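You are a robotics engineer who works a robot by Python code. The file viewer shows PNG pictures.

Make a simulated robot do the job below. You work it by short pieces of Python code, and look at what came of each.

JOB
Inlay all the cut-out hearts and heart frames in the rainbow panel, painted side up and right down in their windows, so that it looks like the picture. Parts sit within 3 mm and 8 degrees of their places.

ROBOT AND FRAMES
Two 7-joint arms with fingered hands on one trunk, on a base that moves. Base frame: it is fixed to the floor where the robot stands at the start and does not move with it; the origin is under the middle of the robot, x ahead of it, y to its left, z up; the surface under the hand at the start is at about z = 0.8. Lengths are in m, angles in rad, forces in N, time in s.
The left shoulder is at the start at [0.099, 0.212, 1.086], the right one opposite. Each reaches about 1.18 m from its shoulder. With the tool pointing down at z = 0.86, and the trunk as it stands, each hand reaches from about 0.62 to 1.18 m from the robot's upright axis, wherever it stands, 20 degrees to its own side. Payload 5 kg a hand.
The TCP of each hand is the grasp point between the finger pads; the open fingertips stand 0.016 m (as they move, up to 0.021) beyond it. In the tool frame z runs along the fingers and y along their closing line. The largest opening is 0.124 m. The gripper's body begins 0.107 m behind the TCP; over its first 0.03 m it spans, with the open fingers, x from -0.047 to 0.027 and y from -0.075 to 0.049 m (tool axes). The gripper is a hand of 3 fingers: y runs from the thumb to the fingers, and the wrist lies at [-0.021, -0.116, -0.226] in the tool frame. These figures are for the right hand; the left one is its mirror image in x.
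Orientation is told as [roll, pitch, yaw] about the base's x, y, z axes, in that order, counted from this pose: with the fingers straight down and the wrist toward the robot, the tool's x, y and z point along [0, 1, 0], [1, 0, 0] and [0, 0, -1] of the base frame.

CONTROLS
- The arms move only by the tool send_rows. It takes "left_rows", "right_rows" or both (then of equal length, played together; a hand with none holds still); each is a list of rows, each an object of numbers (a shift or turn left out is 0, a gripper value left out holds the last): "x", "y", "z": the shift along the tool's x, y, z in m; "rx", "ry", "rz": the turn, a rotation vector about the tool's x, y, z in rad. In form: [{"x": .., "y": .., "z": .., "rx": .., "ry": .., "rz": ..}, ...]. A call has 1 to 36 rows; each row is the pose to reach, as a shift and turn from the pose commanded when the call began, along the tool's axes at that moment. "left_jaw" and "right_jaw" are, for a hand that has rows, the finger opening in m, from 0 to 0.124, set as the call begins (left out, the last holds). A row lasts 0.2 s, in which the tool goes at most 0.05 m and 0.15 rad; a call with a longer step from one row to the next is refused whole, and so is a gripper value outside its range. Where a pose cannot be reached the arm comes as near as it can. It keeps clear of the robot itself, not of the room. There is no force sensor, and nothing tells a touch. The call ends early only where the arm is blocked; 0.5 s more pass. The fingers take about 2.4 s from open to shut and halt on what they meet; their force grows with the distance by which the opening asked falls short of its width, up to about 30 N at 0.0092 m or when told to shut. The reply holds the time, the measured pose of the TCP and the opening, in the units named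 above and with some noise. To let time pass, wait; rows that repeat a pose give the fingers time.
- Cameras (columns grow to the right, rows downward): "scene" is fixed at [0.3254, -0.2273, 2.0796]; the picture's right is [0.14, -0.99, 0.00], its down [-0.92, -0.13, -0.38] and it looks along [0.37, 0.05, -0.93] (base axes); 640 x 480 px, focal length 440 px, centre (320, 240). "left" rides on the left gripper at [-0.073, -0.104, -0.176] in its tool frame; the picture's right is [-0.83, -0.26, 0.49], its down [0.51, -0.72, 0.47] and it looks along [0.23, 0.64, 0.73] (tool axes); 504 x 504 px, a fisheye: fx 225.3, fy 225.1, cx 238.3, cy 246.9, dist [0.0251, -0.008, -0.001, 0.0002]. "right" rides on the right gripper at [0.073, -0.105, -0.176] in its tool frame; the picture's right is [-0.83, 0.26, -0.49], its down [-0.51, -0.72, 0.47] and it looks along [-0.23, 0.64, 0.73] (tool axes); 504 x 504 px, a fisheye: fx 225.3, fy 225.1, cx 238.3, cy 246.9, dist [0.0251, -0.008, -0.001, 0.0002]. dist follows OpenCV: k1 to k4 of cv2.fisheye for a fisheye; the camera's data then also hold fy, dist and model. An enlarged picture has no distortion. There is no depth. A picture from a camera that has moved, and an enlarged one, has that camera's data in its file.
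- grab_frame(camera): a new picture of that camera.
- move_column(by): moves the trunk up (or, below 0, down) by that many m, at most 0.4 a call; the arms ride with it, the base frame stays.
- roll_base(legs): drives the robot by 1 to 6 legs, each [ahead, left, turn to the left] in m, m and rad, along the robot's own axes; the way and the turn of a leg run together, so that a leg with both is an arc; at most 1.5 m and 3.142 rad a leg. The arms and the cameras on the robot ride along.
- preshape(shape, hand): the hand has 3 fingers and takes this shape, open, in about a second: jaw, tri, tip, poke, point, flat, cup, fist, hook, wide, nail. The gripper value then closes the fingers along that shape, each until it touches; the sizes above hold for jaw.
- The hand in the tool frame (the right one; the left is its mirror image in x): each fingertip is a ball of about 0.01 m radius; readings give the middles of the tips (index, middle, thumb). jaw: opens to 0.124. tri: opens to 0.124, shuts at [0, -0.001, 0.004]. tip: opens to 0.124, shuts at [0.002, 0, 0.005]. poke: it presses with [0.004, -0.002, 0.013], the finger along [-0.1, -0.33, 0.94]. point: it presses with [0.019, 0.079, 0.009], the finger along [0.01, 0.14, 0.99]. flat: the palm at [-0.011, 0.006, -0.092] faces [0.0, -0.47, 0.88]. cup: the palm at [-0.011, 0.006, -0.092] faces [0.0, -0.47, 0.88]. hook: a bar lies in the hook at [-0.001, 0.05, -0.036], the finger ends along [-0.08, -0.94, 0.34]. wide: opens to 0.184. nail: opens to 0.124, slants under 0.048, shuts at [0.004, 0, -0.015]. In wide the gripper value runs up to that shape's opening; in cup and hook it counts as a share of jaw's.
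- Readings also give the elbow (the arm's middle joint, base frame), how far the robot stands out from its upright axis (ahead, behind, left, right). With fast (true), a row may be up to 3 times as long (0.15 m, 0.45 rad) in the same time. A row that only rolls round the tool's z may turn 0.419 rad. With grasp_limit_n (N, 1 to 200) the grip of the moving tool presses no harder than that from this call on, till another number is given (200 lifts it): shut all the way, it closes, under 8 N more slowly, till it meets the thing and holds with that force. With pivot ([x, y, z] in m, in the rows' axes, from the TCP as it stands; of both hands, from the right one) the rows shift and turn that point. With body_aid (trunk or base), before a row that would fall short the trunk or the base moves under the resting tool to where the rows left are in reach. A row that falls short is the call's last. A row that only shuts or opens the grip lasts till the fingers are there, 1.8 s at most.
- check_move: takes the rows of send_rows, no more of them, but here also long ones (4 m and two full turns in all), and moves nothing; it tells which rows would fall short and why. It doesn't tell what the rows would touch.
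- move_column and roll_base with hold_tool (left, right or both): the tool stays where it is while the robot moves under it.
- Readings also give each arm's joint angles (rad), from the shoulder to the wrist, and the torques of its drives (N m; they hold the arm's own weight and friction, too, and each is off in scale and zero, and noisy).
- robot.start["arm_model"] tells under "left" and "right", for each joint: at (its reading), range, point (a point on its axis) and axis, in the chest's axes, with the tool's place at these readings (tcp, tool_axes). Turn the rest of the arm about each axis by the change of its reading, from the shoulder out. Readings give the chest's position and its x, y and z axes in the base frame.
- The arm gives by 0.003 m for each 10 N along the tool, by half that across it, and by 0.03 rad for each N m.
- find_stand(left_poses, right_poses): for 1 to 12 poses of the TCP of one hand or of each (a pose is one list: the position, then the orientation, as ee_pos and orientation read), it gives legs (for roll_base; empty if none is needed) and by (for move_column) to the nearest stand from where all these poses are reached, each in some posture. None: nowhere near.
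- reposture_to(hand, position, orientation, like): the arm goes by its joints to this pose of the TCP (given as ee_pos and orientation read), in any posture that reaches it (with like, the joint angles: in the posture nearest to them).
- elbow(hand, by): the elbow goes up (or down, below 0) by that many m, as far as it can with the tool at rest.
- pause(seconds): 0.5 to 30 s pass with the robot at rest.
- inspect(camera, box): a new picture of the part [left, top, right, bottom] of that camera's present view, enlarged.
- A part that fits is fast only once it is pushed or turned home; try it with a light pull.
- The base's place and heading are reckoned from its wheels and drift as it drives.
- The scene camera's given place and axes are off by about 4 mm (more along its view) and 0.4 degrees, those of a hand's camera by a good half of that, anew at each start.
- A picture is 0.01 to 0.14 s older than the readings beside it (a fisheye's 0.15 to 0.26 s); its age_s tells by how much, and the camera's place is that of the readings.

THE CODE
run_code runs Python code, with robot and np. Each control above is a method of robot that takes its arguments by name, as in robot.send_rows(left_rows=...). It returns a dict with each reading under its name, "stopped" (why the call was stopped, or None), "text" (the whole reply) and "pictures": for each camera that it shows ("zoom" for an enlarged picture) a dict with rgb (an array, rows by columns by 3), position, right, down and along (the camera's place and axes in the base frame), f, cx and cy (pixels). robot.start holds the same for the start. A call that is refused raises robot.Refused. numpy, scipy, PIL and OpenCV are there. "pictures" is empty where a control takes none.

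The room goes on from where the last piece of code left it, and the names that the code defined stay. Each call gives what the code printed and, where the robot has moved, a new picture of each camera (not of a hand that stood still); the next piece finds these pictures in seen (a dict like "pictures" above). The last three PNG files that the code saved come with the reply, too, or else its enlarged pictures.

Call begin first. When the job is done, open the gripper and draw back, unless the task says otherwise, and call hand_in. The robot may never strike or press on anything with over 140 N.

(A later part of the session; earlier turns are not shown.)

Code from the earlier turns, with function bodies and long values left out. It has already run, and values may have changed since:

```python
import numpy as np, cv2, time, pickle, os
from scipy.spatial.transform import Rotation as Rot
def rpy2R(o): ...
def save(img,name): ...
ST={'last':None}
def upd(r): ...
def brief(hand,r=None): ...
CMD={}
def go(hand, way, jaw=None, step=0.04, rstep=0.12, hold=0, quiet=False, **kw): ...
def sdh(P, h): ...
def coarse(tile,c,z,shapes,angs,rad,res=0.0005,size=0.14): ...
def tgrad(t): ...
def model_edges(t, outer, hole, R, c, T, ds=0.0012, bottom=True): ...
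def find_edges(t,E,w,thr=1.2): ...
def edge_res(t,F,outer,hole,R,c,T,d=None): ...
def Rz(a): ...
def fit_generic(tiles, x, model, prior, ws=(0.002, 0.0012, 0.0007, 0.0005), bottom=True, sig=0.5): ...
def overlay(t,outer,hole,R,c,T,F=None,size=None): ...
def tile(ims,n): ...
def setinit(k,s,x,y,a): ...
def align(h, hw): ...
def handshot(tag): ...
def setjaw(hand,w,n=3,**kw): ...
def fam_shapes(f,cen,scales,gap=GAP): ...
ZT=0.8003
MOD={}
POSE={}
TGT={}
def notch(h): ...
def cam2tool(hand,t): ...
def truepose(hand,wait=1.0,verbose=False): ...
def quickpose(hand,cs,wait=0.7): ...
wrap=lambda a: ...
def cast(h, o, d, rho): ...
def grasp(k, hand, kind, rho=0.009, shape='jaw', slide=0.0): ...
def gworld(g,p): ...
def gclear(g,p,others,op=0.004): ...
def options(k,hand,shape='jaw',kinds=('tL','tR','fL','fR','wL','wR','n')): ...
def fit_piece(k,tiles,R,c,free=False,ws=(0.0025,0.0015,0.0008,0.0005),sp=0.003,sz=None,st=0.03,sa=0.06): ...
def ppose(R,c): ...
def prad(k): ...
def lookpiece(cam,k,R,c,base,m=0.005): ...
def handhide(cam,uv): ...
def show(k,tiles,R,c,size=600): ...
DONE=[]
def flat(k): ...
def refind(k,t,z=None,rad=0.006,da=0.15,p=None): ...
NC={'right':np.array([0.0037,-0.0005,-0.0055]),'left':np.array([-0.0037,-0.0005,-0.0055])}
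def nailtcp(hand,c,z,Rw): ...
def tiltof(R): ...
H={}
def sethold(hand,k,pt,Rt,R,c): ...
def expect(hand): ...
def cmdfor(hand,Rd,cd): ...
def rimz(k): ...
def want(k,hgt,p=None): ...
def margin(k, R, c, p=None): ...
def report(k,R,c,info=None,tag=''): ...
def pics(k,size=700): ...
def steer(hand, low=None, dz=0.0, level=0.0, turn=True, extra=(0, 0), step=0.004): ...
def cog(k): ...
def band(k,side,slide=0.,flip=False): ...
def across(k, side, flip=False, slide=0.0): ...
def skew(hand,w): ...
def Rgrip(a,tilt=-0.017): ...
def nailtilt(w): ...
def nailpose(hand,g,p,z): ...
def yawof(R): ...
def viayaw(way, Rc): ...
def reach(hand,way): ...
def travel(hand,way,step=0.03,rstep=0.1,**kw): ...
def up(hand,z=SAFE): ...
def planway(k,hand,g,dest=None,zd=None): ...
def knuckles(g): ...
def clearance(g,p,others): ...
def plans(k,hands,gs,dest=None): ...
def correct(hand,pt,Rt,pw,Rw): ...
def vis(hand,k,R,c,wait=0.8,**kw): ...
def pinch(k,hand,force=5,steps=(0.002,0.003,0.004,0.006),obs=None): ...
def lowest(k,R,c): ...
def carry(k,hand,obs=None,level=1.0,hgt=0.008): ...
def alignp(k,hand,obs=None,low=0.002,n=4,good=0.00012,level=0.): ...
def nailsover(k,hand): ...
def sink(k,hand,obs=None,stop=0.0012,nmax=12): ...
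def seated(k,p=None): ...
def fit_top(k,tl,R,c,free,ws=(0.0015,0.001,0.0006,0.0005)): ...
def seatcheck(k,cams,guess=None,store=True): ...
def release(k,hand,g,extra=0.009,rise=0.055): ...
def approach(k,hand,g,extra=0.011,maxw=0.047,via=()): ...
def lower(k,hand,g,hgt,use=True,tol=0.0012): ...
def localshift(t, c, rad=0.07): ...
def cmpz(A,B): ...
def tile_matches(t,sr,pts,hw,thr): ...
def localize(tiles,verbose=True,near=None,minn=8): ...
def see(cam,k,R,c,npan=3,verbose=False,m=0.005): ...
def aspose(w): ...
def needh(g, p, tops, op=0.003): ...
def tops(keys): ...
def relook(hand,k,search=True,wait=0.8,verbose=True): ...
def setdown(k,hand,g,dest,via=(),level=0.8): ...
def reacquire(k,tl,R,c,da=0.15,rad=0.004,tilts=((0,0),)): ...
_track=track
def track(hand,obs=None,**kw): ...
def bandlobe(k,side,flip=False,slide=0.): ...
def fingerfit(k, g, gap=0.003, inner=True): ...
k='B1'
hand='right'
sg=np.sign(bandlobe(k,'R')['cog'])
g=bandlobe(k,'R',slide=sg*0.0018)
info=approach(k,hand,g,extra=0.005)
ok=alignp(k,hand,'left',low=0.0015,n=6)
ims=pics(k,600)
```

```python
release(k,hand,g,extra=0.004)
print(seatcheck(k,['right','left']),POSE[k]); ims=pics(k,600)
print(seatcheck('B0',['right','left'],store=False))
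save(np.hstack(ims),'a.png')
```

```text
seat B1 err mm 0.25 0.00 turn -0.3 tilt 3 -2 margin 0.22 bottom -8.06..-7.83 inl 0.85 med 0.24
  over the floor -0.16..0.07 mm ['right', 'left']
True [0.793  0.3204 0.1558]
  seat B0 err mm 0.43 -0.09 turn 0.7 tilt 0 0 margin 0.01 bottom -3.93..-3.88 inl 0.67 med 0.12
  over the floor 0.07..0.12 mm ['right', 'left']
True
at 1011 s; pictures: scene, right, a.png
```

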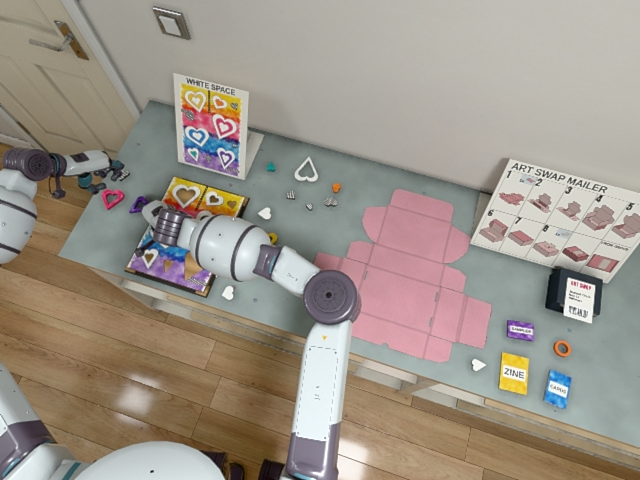

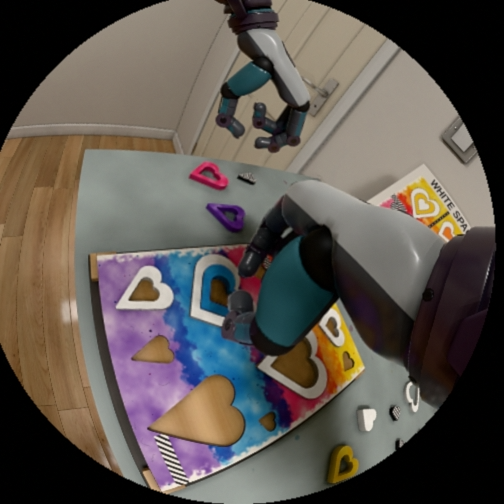

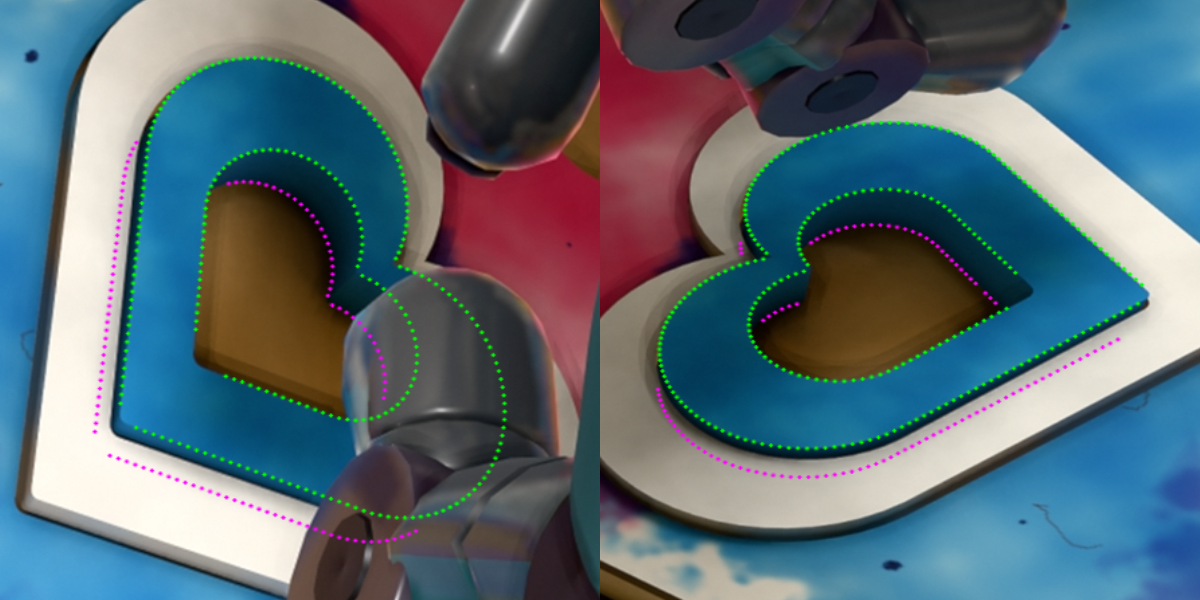

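```python
travel('right',[up('right',0.91),([0.88,-0.12,0.92],rpy2R([0,0,0.45]))])
k='P1'; hand='left'; sg=np.sign(bandlobe(k,'R')['cog']); g=bandlobe(k,'R',slide=sg*0.002)
plans(k,['left'],[g]); print(needh(g,TGT[k],tops([j for j in DONE if j[0]!='P'])))
info=approach(k,hand,g,extra=0.005); assert info['inl']>0.3
lower(k,hand,g,0.0053,tol=0.0009); ims=pics(k,600)
ims+=pinch(k,hand,force=5)
save(np.hstack(ims),'a.png')
```

```text
P1 left bandR w 9 cog 3 tip 18 yaw 0.90 -> 0.47 pick 23 V1 place 54 O0 OK
(0.0, None)
  height fix -0.19
  seen P1 [ 0.8971  0.5377 -0.001 ] moved [1.2606 0.7495 0.2955] inl 0.69 med 0.18 loc None
  at 17.9 nails off [ 0.4245  0.3408 -0.2164] part moved [-0.564  -0.6053  0.1136] inl 0.60 grip 0.0148
  at 5.3 nails off [ 0.1261  0.1564 -0.224 ] part moved [-1.4321  0.1144  1.5166] inl 0.54 grip 0.0148
  height fix 0.38
  seen P1 [0.8959 0.5389 0.0143] moved [-1.1928  1.218  15.3337] inl 0.53 med 0.24 loc None
  grip 0.0033 [[-0.0061, 0.0101, -0.0137], [0.0129, -0.0029, -0.0688], [-0.0031, -0.0132, -0.0166]]
  lift: nails 6.4 bottom -0.1..1.1 tilt(tool x,y) [-0.016  0.053] in hand [-4.1 18.  -9.7] inl 0.54 grip 0.0028
  lift: nails 8.7 bottom -1.1..4.9 tilt(tool x,y) [-0.081  0.052] in hand [-4.4 18.2 -8.8] inl 0.55 grip 0.0026
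  lift: nails 14.0 bottom 2.5..11.1 tilt(tool x,y) [-0.116  0.047] in hand [-4.6 18.1 -8.6] inl 0.53 grip 0.0026
  lift: nails 19.4 bottom 8.1..16.7 tilt(tool x,y) [-0.117  0.047] in hand [-4.7 17.9 -8.8] inl 0.54 grip 0.0026
at 1033 s; pictures: scene, right, left, a.png
```

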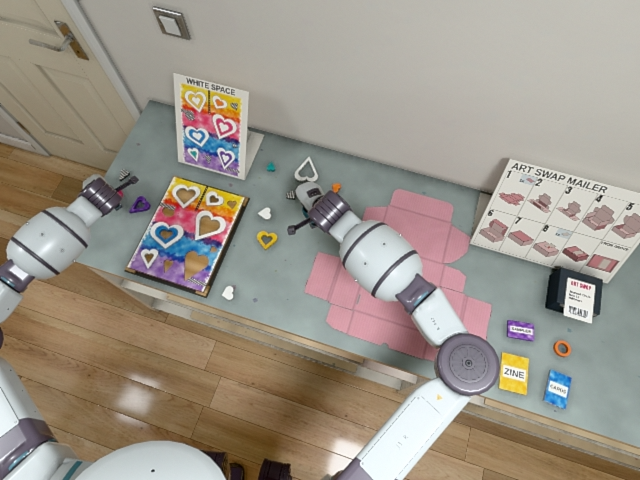

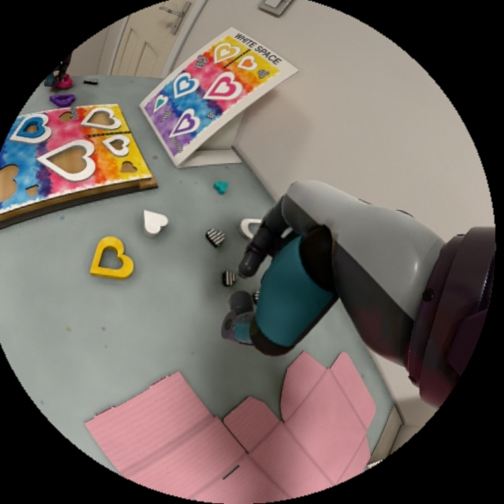

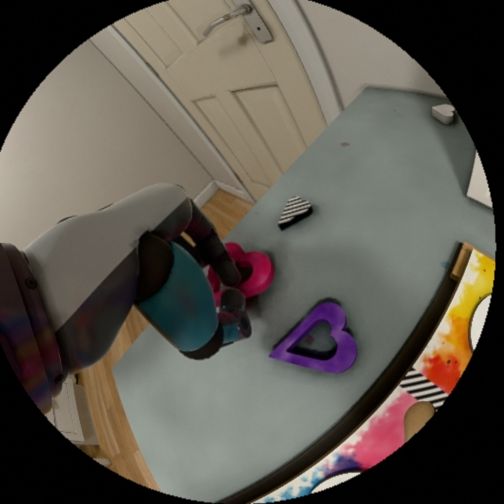

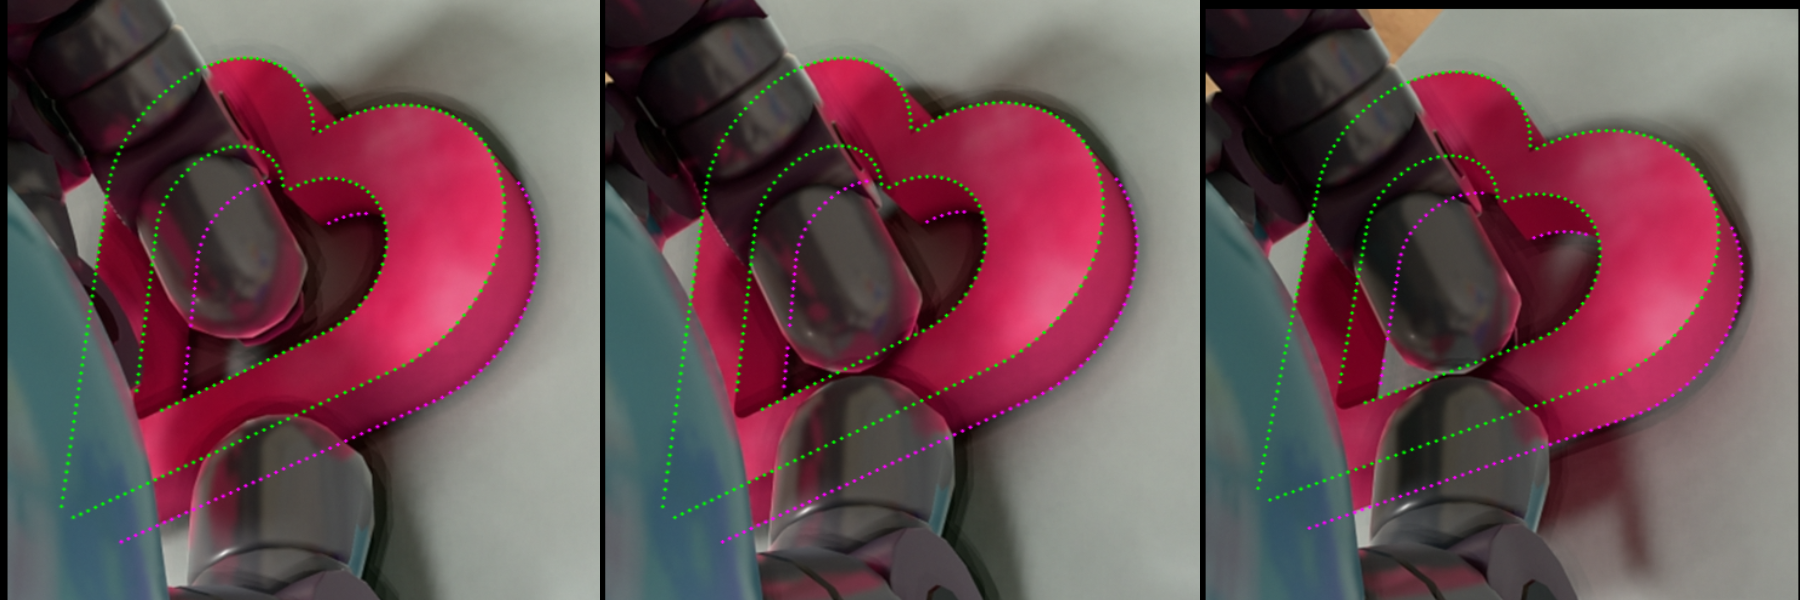

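```python
carry(k,hand,obs='right',level=1.0); brief(hand)
ok=alignp(k,hand,'right',low=0.0015,n=6,level=0.6,good=0.00018); ims=pics(k,600)
if ok: print(sink(k,hand,'right',stop=0.0022))
save(np.hstack(ims[-1:]+pics(k,600)),'a.png')
```

```text
reacquired: inl 0.16 -> 0.24
  over P1 err mm -0.89 -2.42 turn -86.6 tilt -6 -37 margin -3.39 bottom 6.33..8.94 inl 0.24 med 0.76
left t 1038.9 pos [0.8191, 0.1937, 0.8344] ori [-0.114, -0.048, 0.581] grip 0.0028 q [2.077, 0.812, -1.555, 1.888, 0.778, -1.508, 1.73] stopped None
  align P1 err mm -0.14 1.04 turn 22.5 tilt 36 -100 margin -0.87 bottom -2.58..4.74 inl 0.30 med 0.67
  align P1 err mm -0.69 1.58 turn 54.7 tilt 64 -167 margin -1.85 bottom -0.77..11.54 inl 0.64 med 0.26
  align P1 err mm -0.20 -0.16 turn 3.2 tilt 55 -170 margin 0.18 bottom 1.53..13.79 inl 0.63 med 0.24
  sink nails 14.1 cmd 0.3 P1 err mm -0.17 -0.17 turn 3.9 tilt 56 -170 margin 0.22 bottom -0.56..11.77 inl 0.62 med 0.26
  sink nails 12.7 cmd -0.3 P1 err mm -0.08 -0.17 turn 6.0 tilt 49 -161 margin 0.30 bottom -1.42..10.02 inl 0.58 med 0.23
  sink nails 10.2 cmd 0.1 P1 err mm -0.05 -0.22 turn 7.3 tilt 44 -155 margin 0.24 bottom -3.55..7.32 inl 0.56 med 0.25
  reacquired: inl 0.19 -> 0.16
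  sink nails 8.3 cmd 0.1 P1 err mm 0.44 0.67 turn 20.1 tilt 18 -166 margin -0.58 bottom -5.48..5.78 inl 0.19 med 0.84
  reacquired: inl 0.23 -> 0.18
  sink nails 6.5 cmd -0.1 P1 err mm 0.30 1.38 turn 7.9 tilt -15 -133 margin -0.75 bottom -5.70..3.66 inl 0.23 med 0.64
  sink nails 4.8 cmd -0.5 P1 err mm 0.12 0.45 turn 28.0 tilt -82 -147 margin -0.39 bottom -6.01..5.94 inl 0.54 med 0.25
  reacquired: inl 0.31 -> 0.30
  sink nails 2.6 cmd -0.2 P1 err mm 0.06 0.44 turn 18.7 tilt -28 -119 margin -0.17 bottom -8.33..0.39 inl 0.31 med 0.59
  sink nails 1.8 cmd -0.4 P1 err mm -0.11 0.06 turn 12.0 tilt -35 -92 margin 0.05 bottom -7.94..-0.90 inl 0.52 med 0.30
True
at 1054 s; pictures: scene, left, a.png
```

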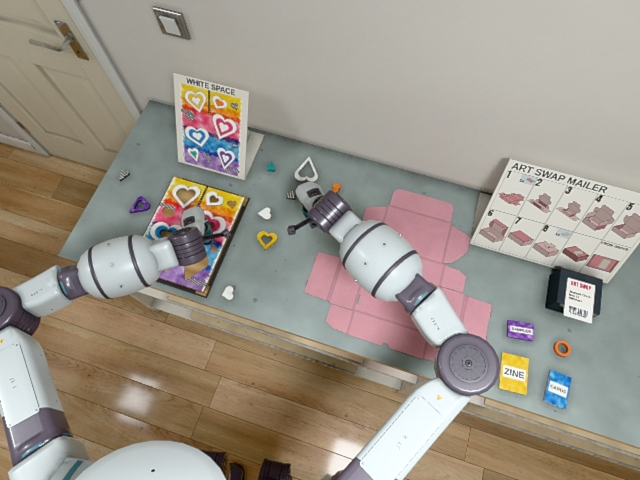

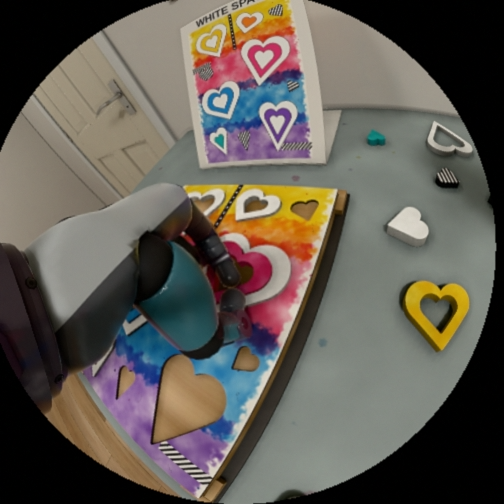

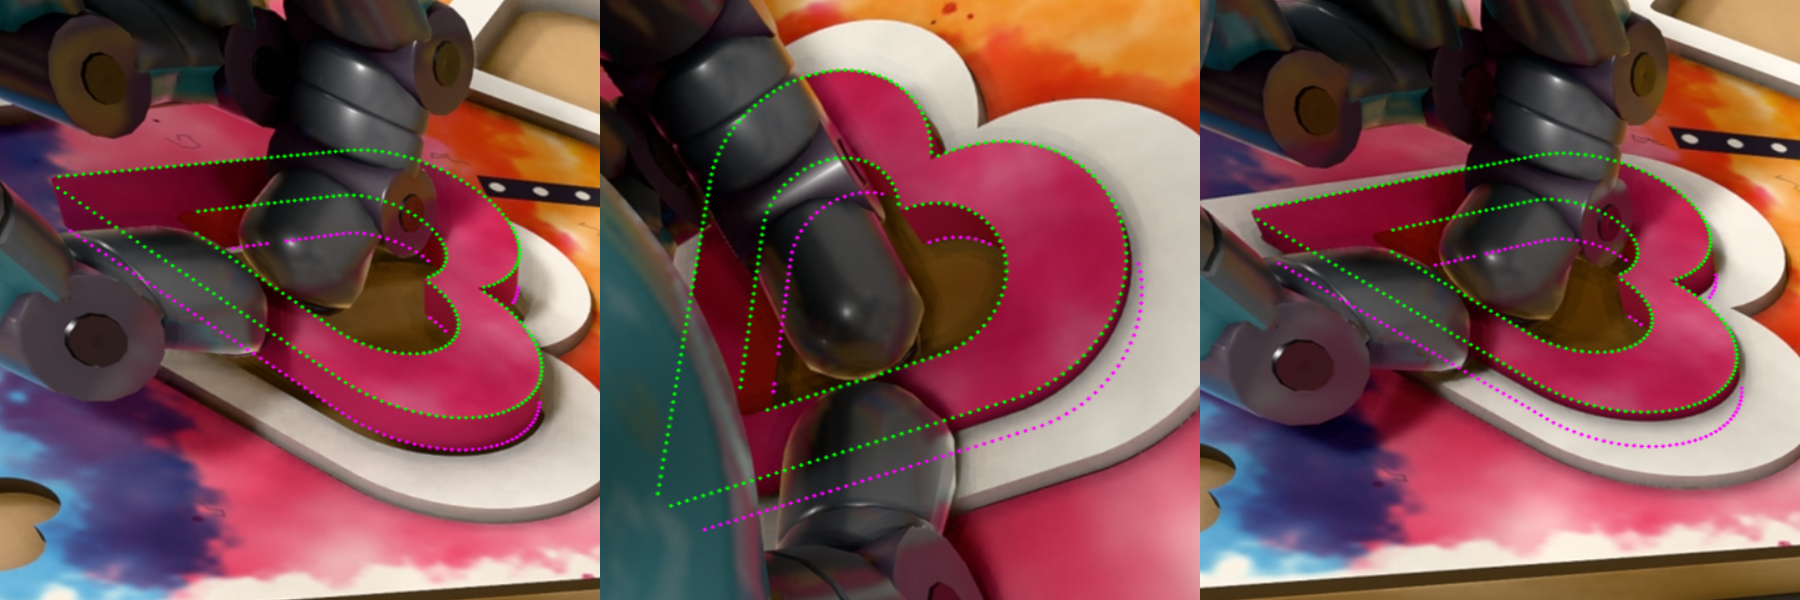

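```python
release(k,hand,g,extra=0.004)
ok=seatcheck(k,['right','left']); print(ok,POSE[k]); ims=pics(k,600)
print(seatcheck('P0',['right','left'],store=False))
save(np.hstack(ims),'a.png')
```

```text
seat P1 err mm -0.50 -0.36 turn 3.4 tilt 1 3 margin -0.24 bottom -7.89..-7.65 inl 0.85 med 0.24
  over the floor 0.01..0.25 mm ['right', 'left']
True [ 0.8368  0.199  -0.4303]
  seat P0 err mm 0.00 -0.61 turn 5.4 tilt -1 1 margin -0.11 bottom -3.95..-3.84 inl 0.72 med 0.12
  over the floor 0.05..0.16 mm ['right', 'left']
True
at 1059 s; pictures: scene, left, a.png
```

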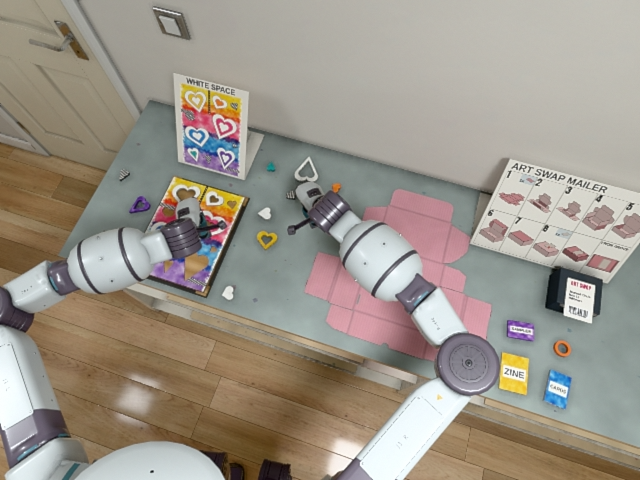

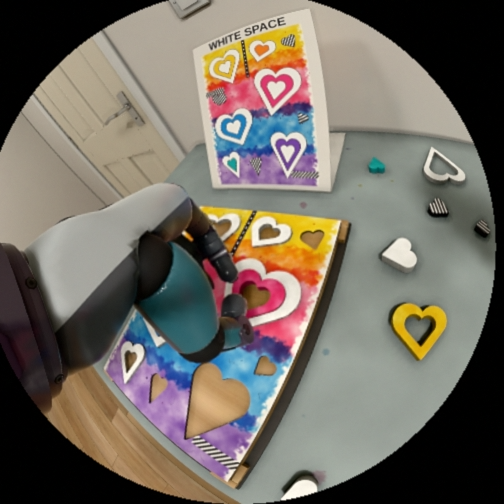

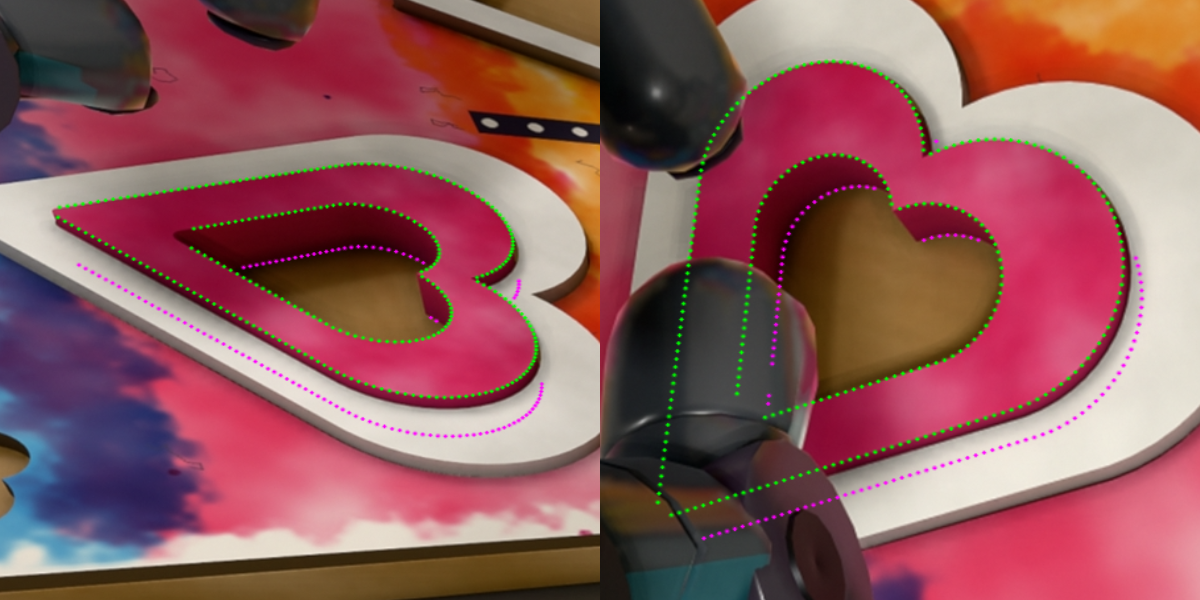

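```python
lib23=r'''
def track(hand,obs=None,**kw):
    old=dict(H[hand]); k=old['k']; prev=ST.setdefault('goodinl',{}).get((k,obs))
    R,c,info=_track(hand,obs,**kw); pt,Rt=ST['pt']; jump=np.linalg.norm(H[hand]['c']-old['c'])
    if info['inl']<0.3 or jump>0.004 or info['med']>0.5 or (prev and info['inl']<0.72*prev):
        i0=info['inl']; Ro,co=Rt@old['R'],pt+Rt@old['c']; piv=pt+Rt@NC[hand]; best=(R,c,info)
        for rx,ry,rz in [(0,a,0) for a in (0,0.05,-0.05,0.1,-0.1,0.16,-0.16)]+[(a,0,0) for a in (0.06,-0.06)]+[(0,b,a) for a in (0.06,-0.06) for b in (0,0.07,-0.07)]:
            D=Rot.from_rotvec(Rt@[rx,ry,rz]).as_matrix()
            r_=fit_piece(k,ST['tl'],D@Ro,piv+D@(co-piv),free=True,st=0.06,sz=0.0015,ws=(0.0013,0.0008,0.0005))
            if r_[2]['inl']>best[2]['inl']: best=r_
        if best[2]['inl']<0.8*(prev or 0.45):
            r_=reacquire(k,ST['tl'],Ro,co)
            if r_[2]['inl']>best[2]['inl']: best=r_
        R,c,info=best; sethold(hand,k,pt,Rt,R,c); ST['fit']=best; print('  reacquired: inl %.2f -> %.2f'%(i0,info['inl']))
        if info['inl']<0.6*(prev or 0.42): H[hand]=dict(H[hand],R=old['R'],c=old['c']); save(np.hstack(pics(k,700)),'a.png'); raise RuntimeError('tracking unsure')
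    ST['goodinl'][(k,obs)]=info['inl']
    return R,c,info
'''
open('lib23.py','w').write(lib23); exec(lib23)
travel('right',[up('right',0.92),([0.84,-0.30,0.93],rpy2R([0,0,0.3]))])
k='Y1'; hand='left'; g=across(k,'L'); plans(k,['left'],[g]); print(needh(g,TGT[k],tops([j for j in DONE if j[0]!='Y'])))
info=approach(k,hand,g,maxw=0.054); assert info['inl']>0.3
lower(k,hand,g,0.006,tol=0.0009); ims=pics(k,600)
pc,Rc=CMD[hand]; go(hand,[(pc-[0,0,0.001],Rc)],quiet=True)
ims+=pinch(k,hand,force=4)
save(np.hstack(ims),'a.png')
```

```text
Y1 left acrossL w 55 cog -7 tip 20 yaw -0.78 -> -0.72 pick 59 P2 place 35 O0 OK
(0.0, None)
  seen Y1 [0.8249 0.0102 0.0208] moved [ 0.3841 -0.2392  0.7483] inl 0.72 med 0.43 loc (43, array([1. , 0.1, 0.3]))
  at 17.9 nails off [ 0.4406 -0.4155 -0.3242] part moved [-0.1547 -0.0403 -0.1514] inl 0.72 grip 0.0539
  at 6.0 nails off [-0.2442  1.0472  1.131 ] part moved [ 0.1666 -0.3867 14.1647] inl 0.73 grip 0.0538
  at 6.0 nails off [0.0917 0.9183 1.2424] part moved [ 0.7937 -1.0392 24.8535] inl 0.74 grip 0.0538
  at 6.0 nails off [-0.4822  1.1518  0.7167] part moved [ 0.7124 -1.0234 26.5765] inl 0.57 grip 0.0534
  seen Y1 [0.8251 0.0078 0.0531] moved [ 0.2458 -2.3732 32.2927] inl 0.66 med 0.22 loc (46, array([-0.4,  0.8,  0.8]))
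  grip 0.0516 [[-0.0025, 0.0353, -0.0119], [0.0131, -0.0042, -0.0666], [-0.0023, -0.0362, -0.013]]
  lift: nails 4.6 bottom 0.4..0.6 tilt(tool x,y) [-0.003  0.013] in hand [ -0.2  -5.9 -12.5] inl 0.66 grip 0.0516
  lift: nails 7.6 bottom 3.1..3.4 tilt(tool x,y) [-0.    0.01] in hand [ -0.   -5.7 -12.1] inl 0.68 grip 0.0516
  lift: nails 11.2 bottom 6.9..7.1 tilt(tool x,y) [-0.001  0.012] in hand [ -0.1  -5.8 -12.3] inl 0.69 grip 0.0516
  lift: nails 17.6 bottom 13.4..13.7 tilt(tool x,y) [-0.001  0.012] in hand [ -0.2  -6.  -12.4] inl 0.68 grip 0.0516
at 1081 s; pictures: scene, right, left, a.png
```

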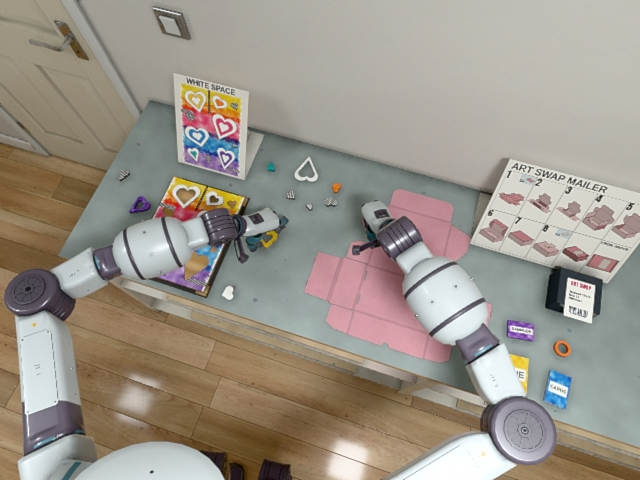

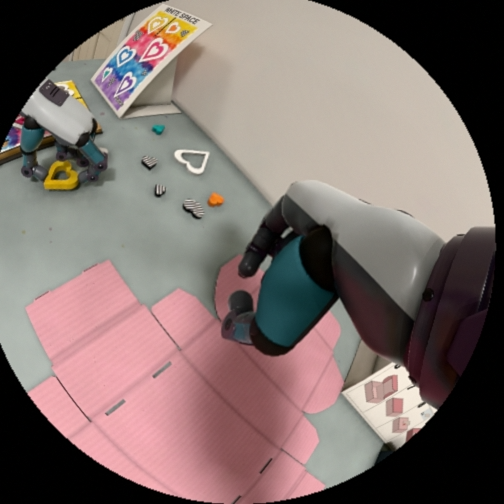

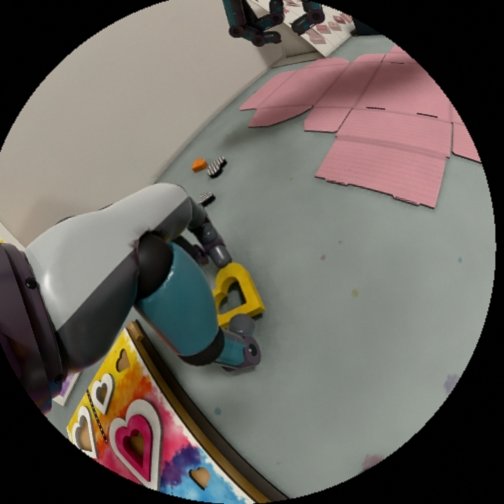

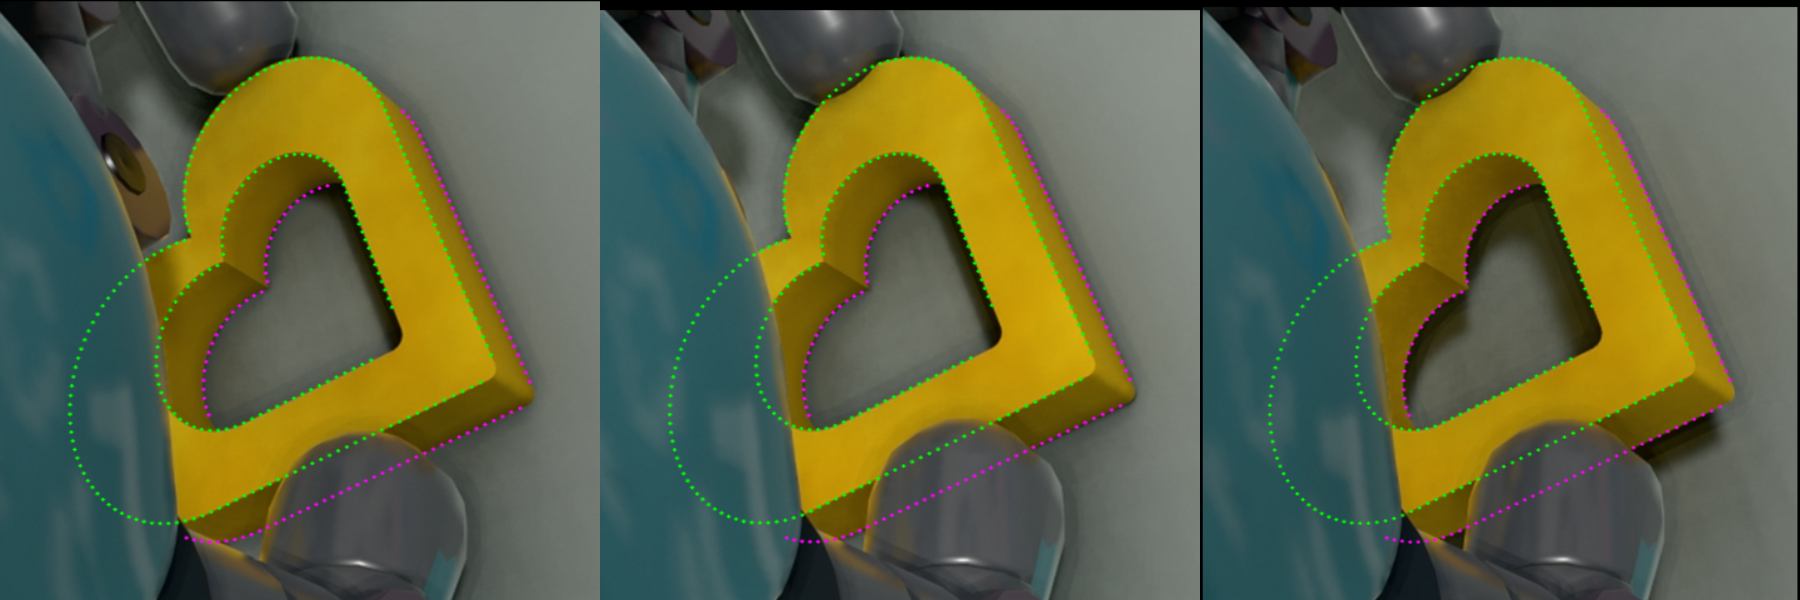

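```python
R,c,_=ST['fit']; lo=lowest(k,R,c)
pc,Rc=CMD[hand]; go(hand,[(pc-[0,0,lo[0]-ZT-0.0008],Rc)],step=0.004,quiet=True); upd(robot.pause(seconds=0.5)); POSE[k]=ppose(R,c)
pc,Rc=CMD[hand]; go(hand,[(pc,Rc),(pc+[0,0,0.002],Rc),(pc+[0,0,0.004],Rc)],jaw=0.057,quiet=True,hold=2); H.pop(hand,None)
R,c,info,pt,Rt=relook(hand,k); print('nails',(pt+Rt@NC[hand])[2]-ZT,ST['last']['left_grip_width'])
POSE[k]=ppose(R,c); assert info['inl']>0.5
go(hand,[correct(hand,pt,Rt,*nailpose(hand,g,POSE[k],ZT+0.0072))],quiet=True)
R,c,info,pt,Rt=relook(hand,k,search=False); print('nails',(pt+Rt@NC[hand])[2]-ZT)
ims=pinch(k,hand,force=4)
save(np.hstack(ims),'a.png')
```

```text
seen Y1 [0.8269 0.0072 0.0397] moved [  1.6233  -0.8268 -11.8182] inl 0.84 med 0.34 loc (46, array([-0.7, -0.9,  0.8]))
nails 0.010816814803433328 0.0569
  seen Y1 [0.8268 0.0072 0.0395] moved [-0.0899  0.0339 -0.1855] inl 0.79 med 0.38 loc (46, array([-0.3, -0.8,  1. ]))
nails 0.010866360414902854
  seen Y1 [0.8274 0.0059 0.0427] moved [ 0.5206 -1.2391  2.9789] inl 0.66 med 0.28 loc (45, array([ 0.1, -0.6,  0.2]))
  grip 0.0513 [[-0.0014, 0.0343, -0.0133], [0.0136, -0.004, -0.0663], [-0.0032, -0.0356, -0.0132]]
  lift: nails 8.7 bottom -0.1..4.4 tilt(tool x,y) [-0.002  0.112] in hand [  0.5  -4.  -10.4] inl 0.66 grip 0.0498
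  lift: nails 10.9 bottom 1.9..7.6 tilt(tool x,y) [-0.008  0.13 ] in hand [  0.5  -3.8 -10.9] inl 0.66 grip 0.0501
  lift: nails 14.7 bottom 5.7..11.4 tilt(tool x,y) [-0.009  0.13 ] in hand [  0.4  -3.8 -10.9] inl 0.66 grip 0.0501
  lift: nails 20.1 bottom 11.2..16.9 tilt(tool x,y) [-0.009  0.13 ] in hand [  0.4  -3.9 -11. ] inl 0.64 grip 0.0501
at 1094 s; pictures: scene, a.png
```

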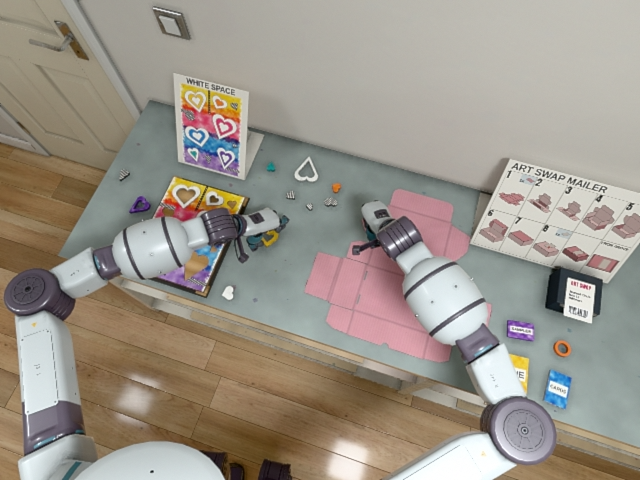

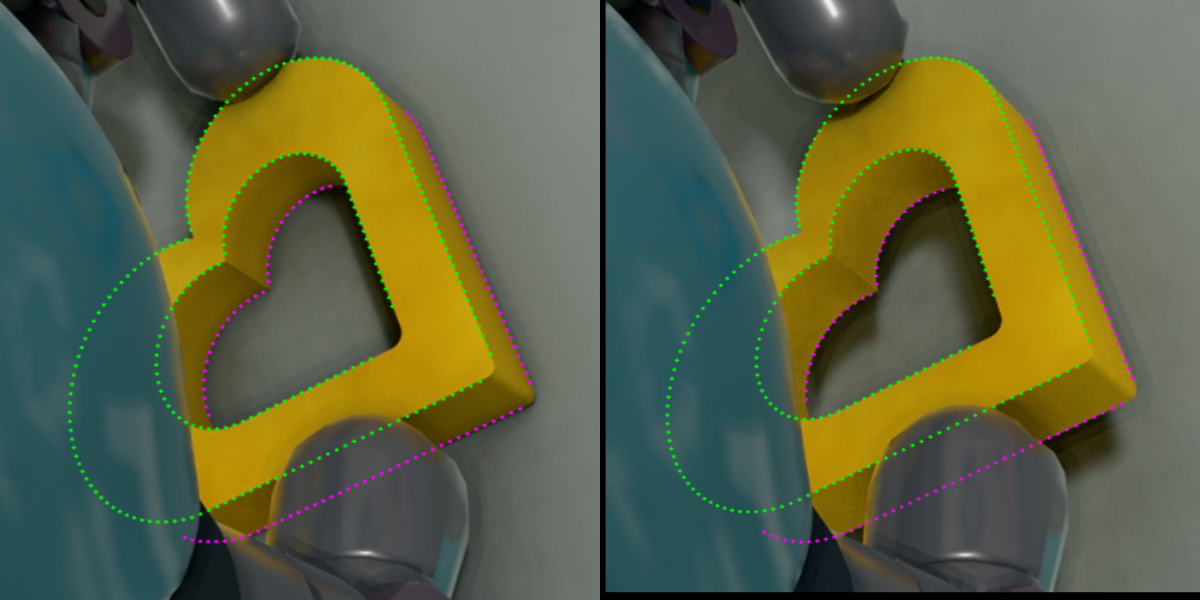

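```python
carry(k,hand,obs=None,level=0.55); brief(hand)
travel('right',[([0.92,-0.02,0.92],rpy2R([0,0,0.6]))]); upd(robot.pause(seconds=1.0))
R,c,info=track(hand,'right'); report(k,R,c,info,'both')
ok=alignp(k,hand,'right',low=0.0015,n=6,good=0.00015); ims=pics(k,600)
if ok: print(sink(k,hand,'right',stop=0.0045))
save(np.hstack(ims[-1:]+pics(k,600)),'a.png')
```

```text
over Y1 err mm -1.11 0.54 turn 0.6 tilt 41 -36 margin -0.69 bottom 6.56..9.55 inl 0.63 med 0.33
left t 1100.2 pos [0.9367, 0.2926, 0.8331] ori [-0.003, -0.077, -0.691] grip 0.0501 q [2.035, 0.857, -1.443, 1.3, 1.695, -0.862, -0.333] stopped None
both Y1 err mm -1.05 0.37 turn -0.8 tilt 41 -26 margin -0.57 bottom 6.84..9.61 inl 0.72 med 0.27
  align Y1 err mm 0.61 -0.68 turn -0.7 tilt 42 -27 margin -0.45 bottom 0.88..3.73 inl 0.71 med 0.25
  align Y1 err mm -0.49 -0.31 turn -0.8 tilt 41 -27 margin -0.10 bottom 1.11..3.87 inl 0.72 med 0.26
  align Y1 err mm 0.35 0.80 turn -1.2 tilt 42 -27 margin -0.40 bottom 2.06..4.88 inl 0.72 med 0.26
  align Y1 err mm -0.51 -0.25 turn -0.9 tilt 41 -27 margin -0.06 bottom 1.08..3.86 inl 0.71 med 0.28
  align Y1 err mm -0.47 -0.22 turn -0.7 tilt 41 -26 margin -0.01 bottom 1.98..4.75 inl 0.71 med 0.24
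  align Y1 err mm 0.52 -0.02 turn -0.5 tilt 42 -28 margin -0.04 bottom 0.97..3.84 inl 0.72 med 0.26
at 1113 s; pictures: scene, right, left, a.png
```

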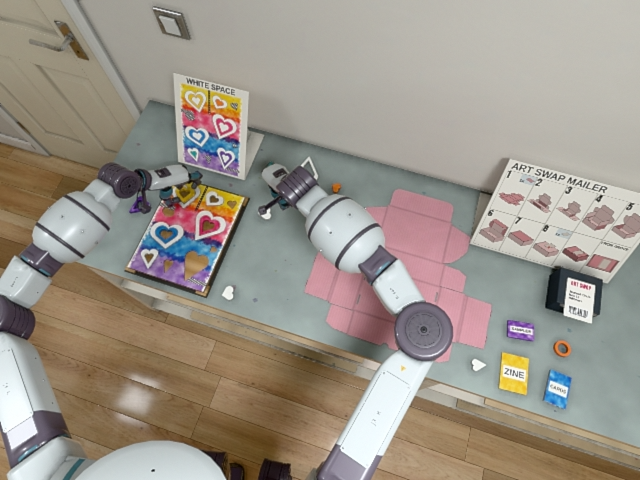

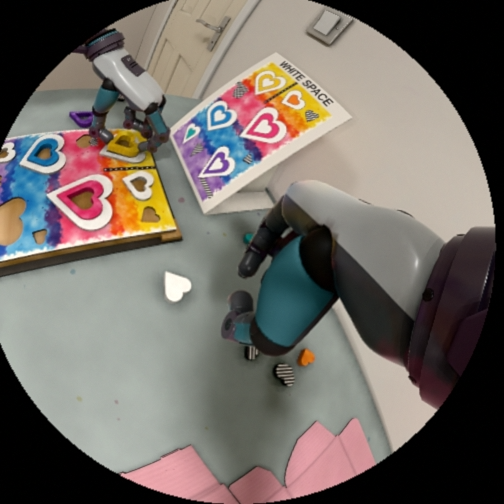

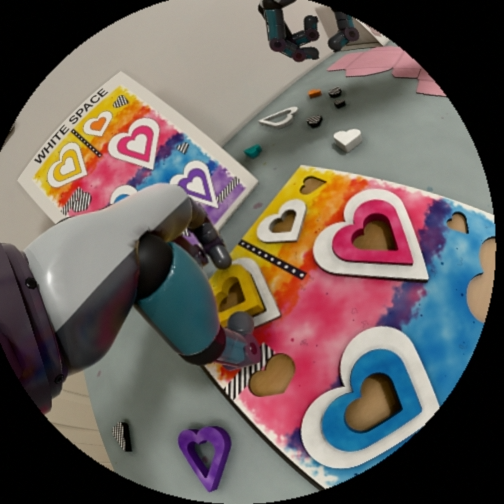

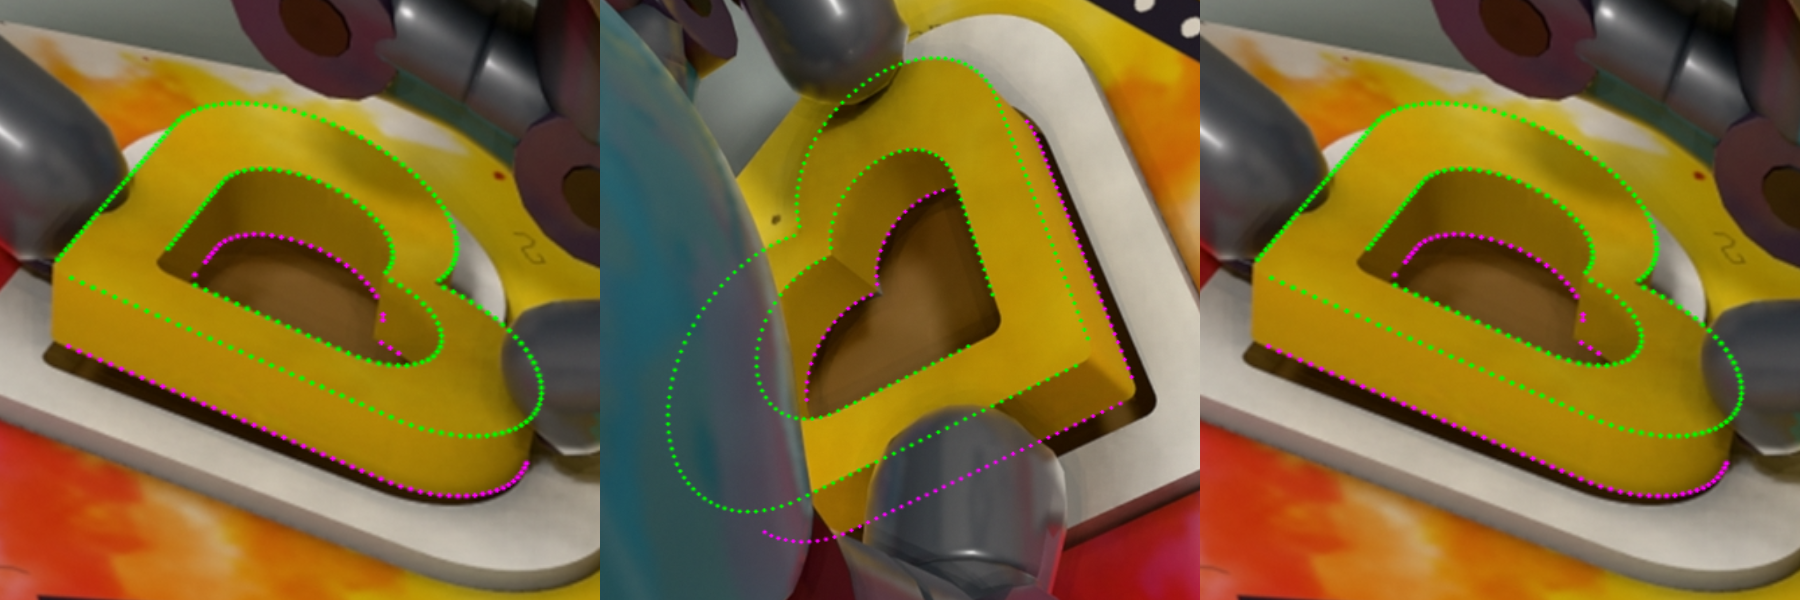

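```python
lib24=r'''
RNG=np.random.default_rng(1)
def reroll(hand,low):
    k=H[hand]['k']; R,c,_=ST['fit']; T=MOD[k]['T']; p=TGT[k]; da=wrap(p[2]-ppose(R,c)[2]); Rd=Rz(da)@R if abs(da)>0.0045 else R
    cb=c-R[:,2]*T; cd=np.r_[p[:2],cb[2]]+Rd[:,2]*T; cd[2]+=low-margin(k,Rd,cd)[1]; pe,Re=cmdfor(hand,Rd,cd)
    # sub-millimetre part of the error, in the tool's axes
    e=Re.T@np.r_[p[:2]-cb[:2],0]; f=e[:2]-np.round(e[:2]*1000)/1000
    al=0.0873*(1 if hand=='right' else 1); pc,Rc=CMD[hand]; upv=np.array([0,0,0.004])
    Rt_=Rc@Rot.from_rotvec([0,0,al]).as_matrix(); v=np.round(np.array([f[1],-f[0]])/al*1000)/1000
    way=[(pc+upv,Rc),(pc+upv,Rt_),(pc+upv+Rt_@np.r_[v,0],Rt_),(pc+upv+Rt_@np.r_[v,0],Rc),(pe+upv,Re),(pe,Re)]
    way=[w for w in way for _ in range(2)]
    print('  shift grid by',np.round(f*1000,2))
    go(hand,way,quiet=True,step=0.01)
def alignp(k,hand,obs=None,low=0.0015,n=7,good=0.00015,level=0.):
    for i in range(n):
        R,c,_=ST['fit']; m=margin(k,R,c)
        if i==0 and m[0]>good and abs(m[1]-low)<0.001: return True
        e=CMD[hand][1].T@np.r_[TGT[k][:2]-(c-R[:,2]*MOD[k]['T'])[:2],0]; f=e[:2]-np.round(e[:2]*1000)/1000
        if i>0 and np.linalg.norm(f)>0.00028: reroll(hand,low)
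        else: steer(hand,low=low,level=level if i==0 else 0)
        R,c,info=track(hand,obs); report(k,R,c,info,'  align'); m=margin(k,R,c)
        if m[0]>good: return True
    return False
'''
open('lib24.py','w').write(lib24); exec(lib24)
reroll(hand,0.0012); R,c,info=track(hand,'right'); report(k,R,c,info,'  rerolled')
ok=alignp(k,hand,'right',low=0.0012); print(ok)
save(np.hstack(pics(k,600)),'a.png')
```

```text
shift grid by [-0.31 -0.41]
  rerolled Y1 err mm 1.20 -0.36 turn -4.2 tilt 44 -31 margin -0.83 bottom 1.37..4.41 inl 0.70 med 0.21
  align Y1 err mm 0.06 0.57 turn -4.2 tilt 42 -31 margin -0.07 bottom 1.34..4.27 inl 0.72 med 0.28
  shift grid by [-0.48  0.32]
  align Y1 err mm -0.88 -0.68 turn 10.7 tilt 41 -18 margin -0.80 bottom 1.19..3.81 inl 0.70 med 0.27
  align Y1 err mm -0.49 -0.32 turn -12.6 tilt 50 -30 margin -0.31 bottom 1.23..4.56 inl 0.71 med 0.24
  shift grid by [-0.44  0.18]
  align Y1 err mm 0.08 0.41 turn -6.4 tilt 51 -31 margin 0.08 bottom 1.61..5.01 inl 0.71 med 0.27
  shift grid by [-0.36  0.2 ]
  align Y1 err mm -0.09 0.86 turn -0.1 tilt 49 -28 margin -0.38 bottom 0.64..3.89 inl 0.72 med 0.28
  shift grid by [ 0.39 -0.39]
  align Y1 err mm 0.45 -0.61 turn -0.2 tilt 49 -23 margin -0.27 bottom 1.96..5.11 inl 0.71 med 0.24
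  shift grid by [0.19 0.27]
  align Y1 err mm 0.34 0.05 turn 2.6 tilt 50 -33 margin 0.13 bottom 1.22..4.61 inl 0.72 med 0.26
False
at 1136 s; pictures: scene, a.png
```

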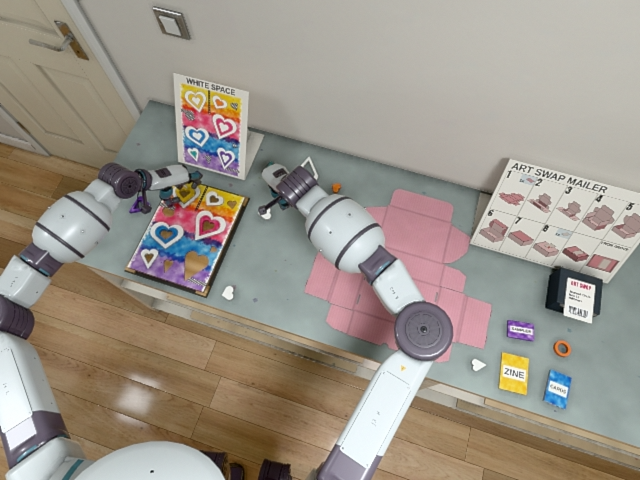

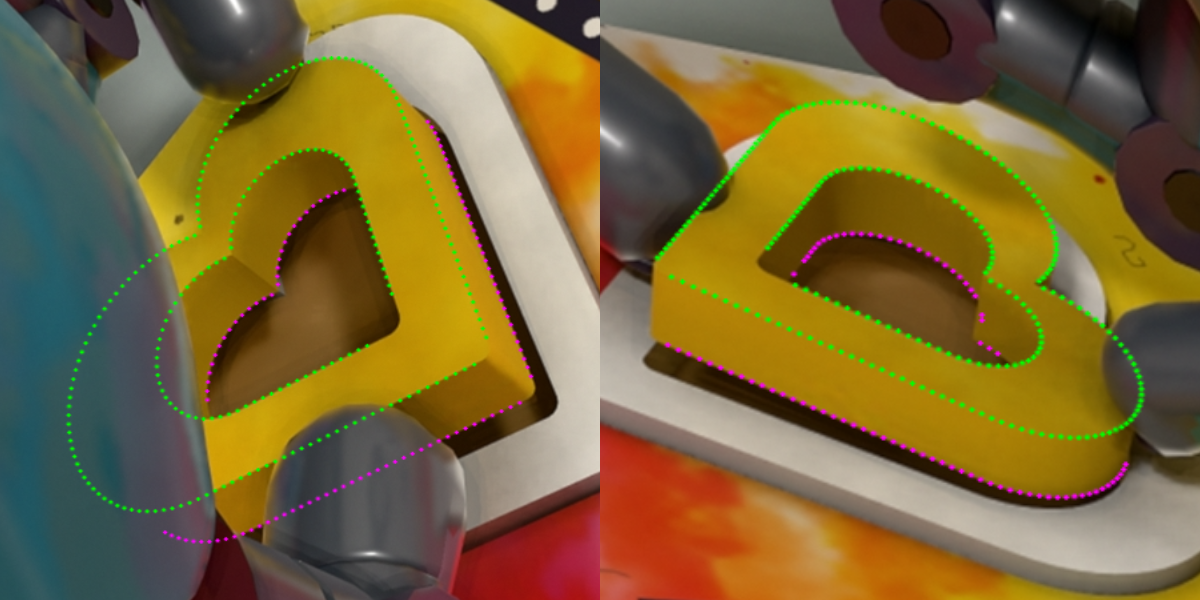

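```python
print(sink(k,hand,'right',stop=0.0042))
save(np.hstack(pics(k,700)),'a.png')
```

```text
sink nails 6.1 cmd 0.6 Y1 err mm 0.36 0.06 turn 3.0 tilt 49 -32 margin 0.10 bottom -0.77..2.54 inl 0.70 med 0.28
  sink nails 4.3 cmd 0.4 Y1 err mm 0.37 0.04 turn 2.2 tilt 52 -32 margin 0.12 bottom -2.60..0.89 inl 0.65 med 0.25
  sink nails 3.9 cmd -0.3 Y1 err mm 0.19 0.10 turn 0.9 tilt 57 -37 margin 0.26 bottom -2.98..0.89 inl 0.66 med 0.26
True
at 1140 s; pictures: scene, left, a.png
```

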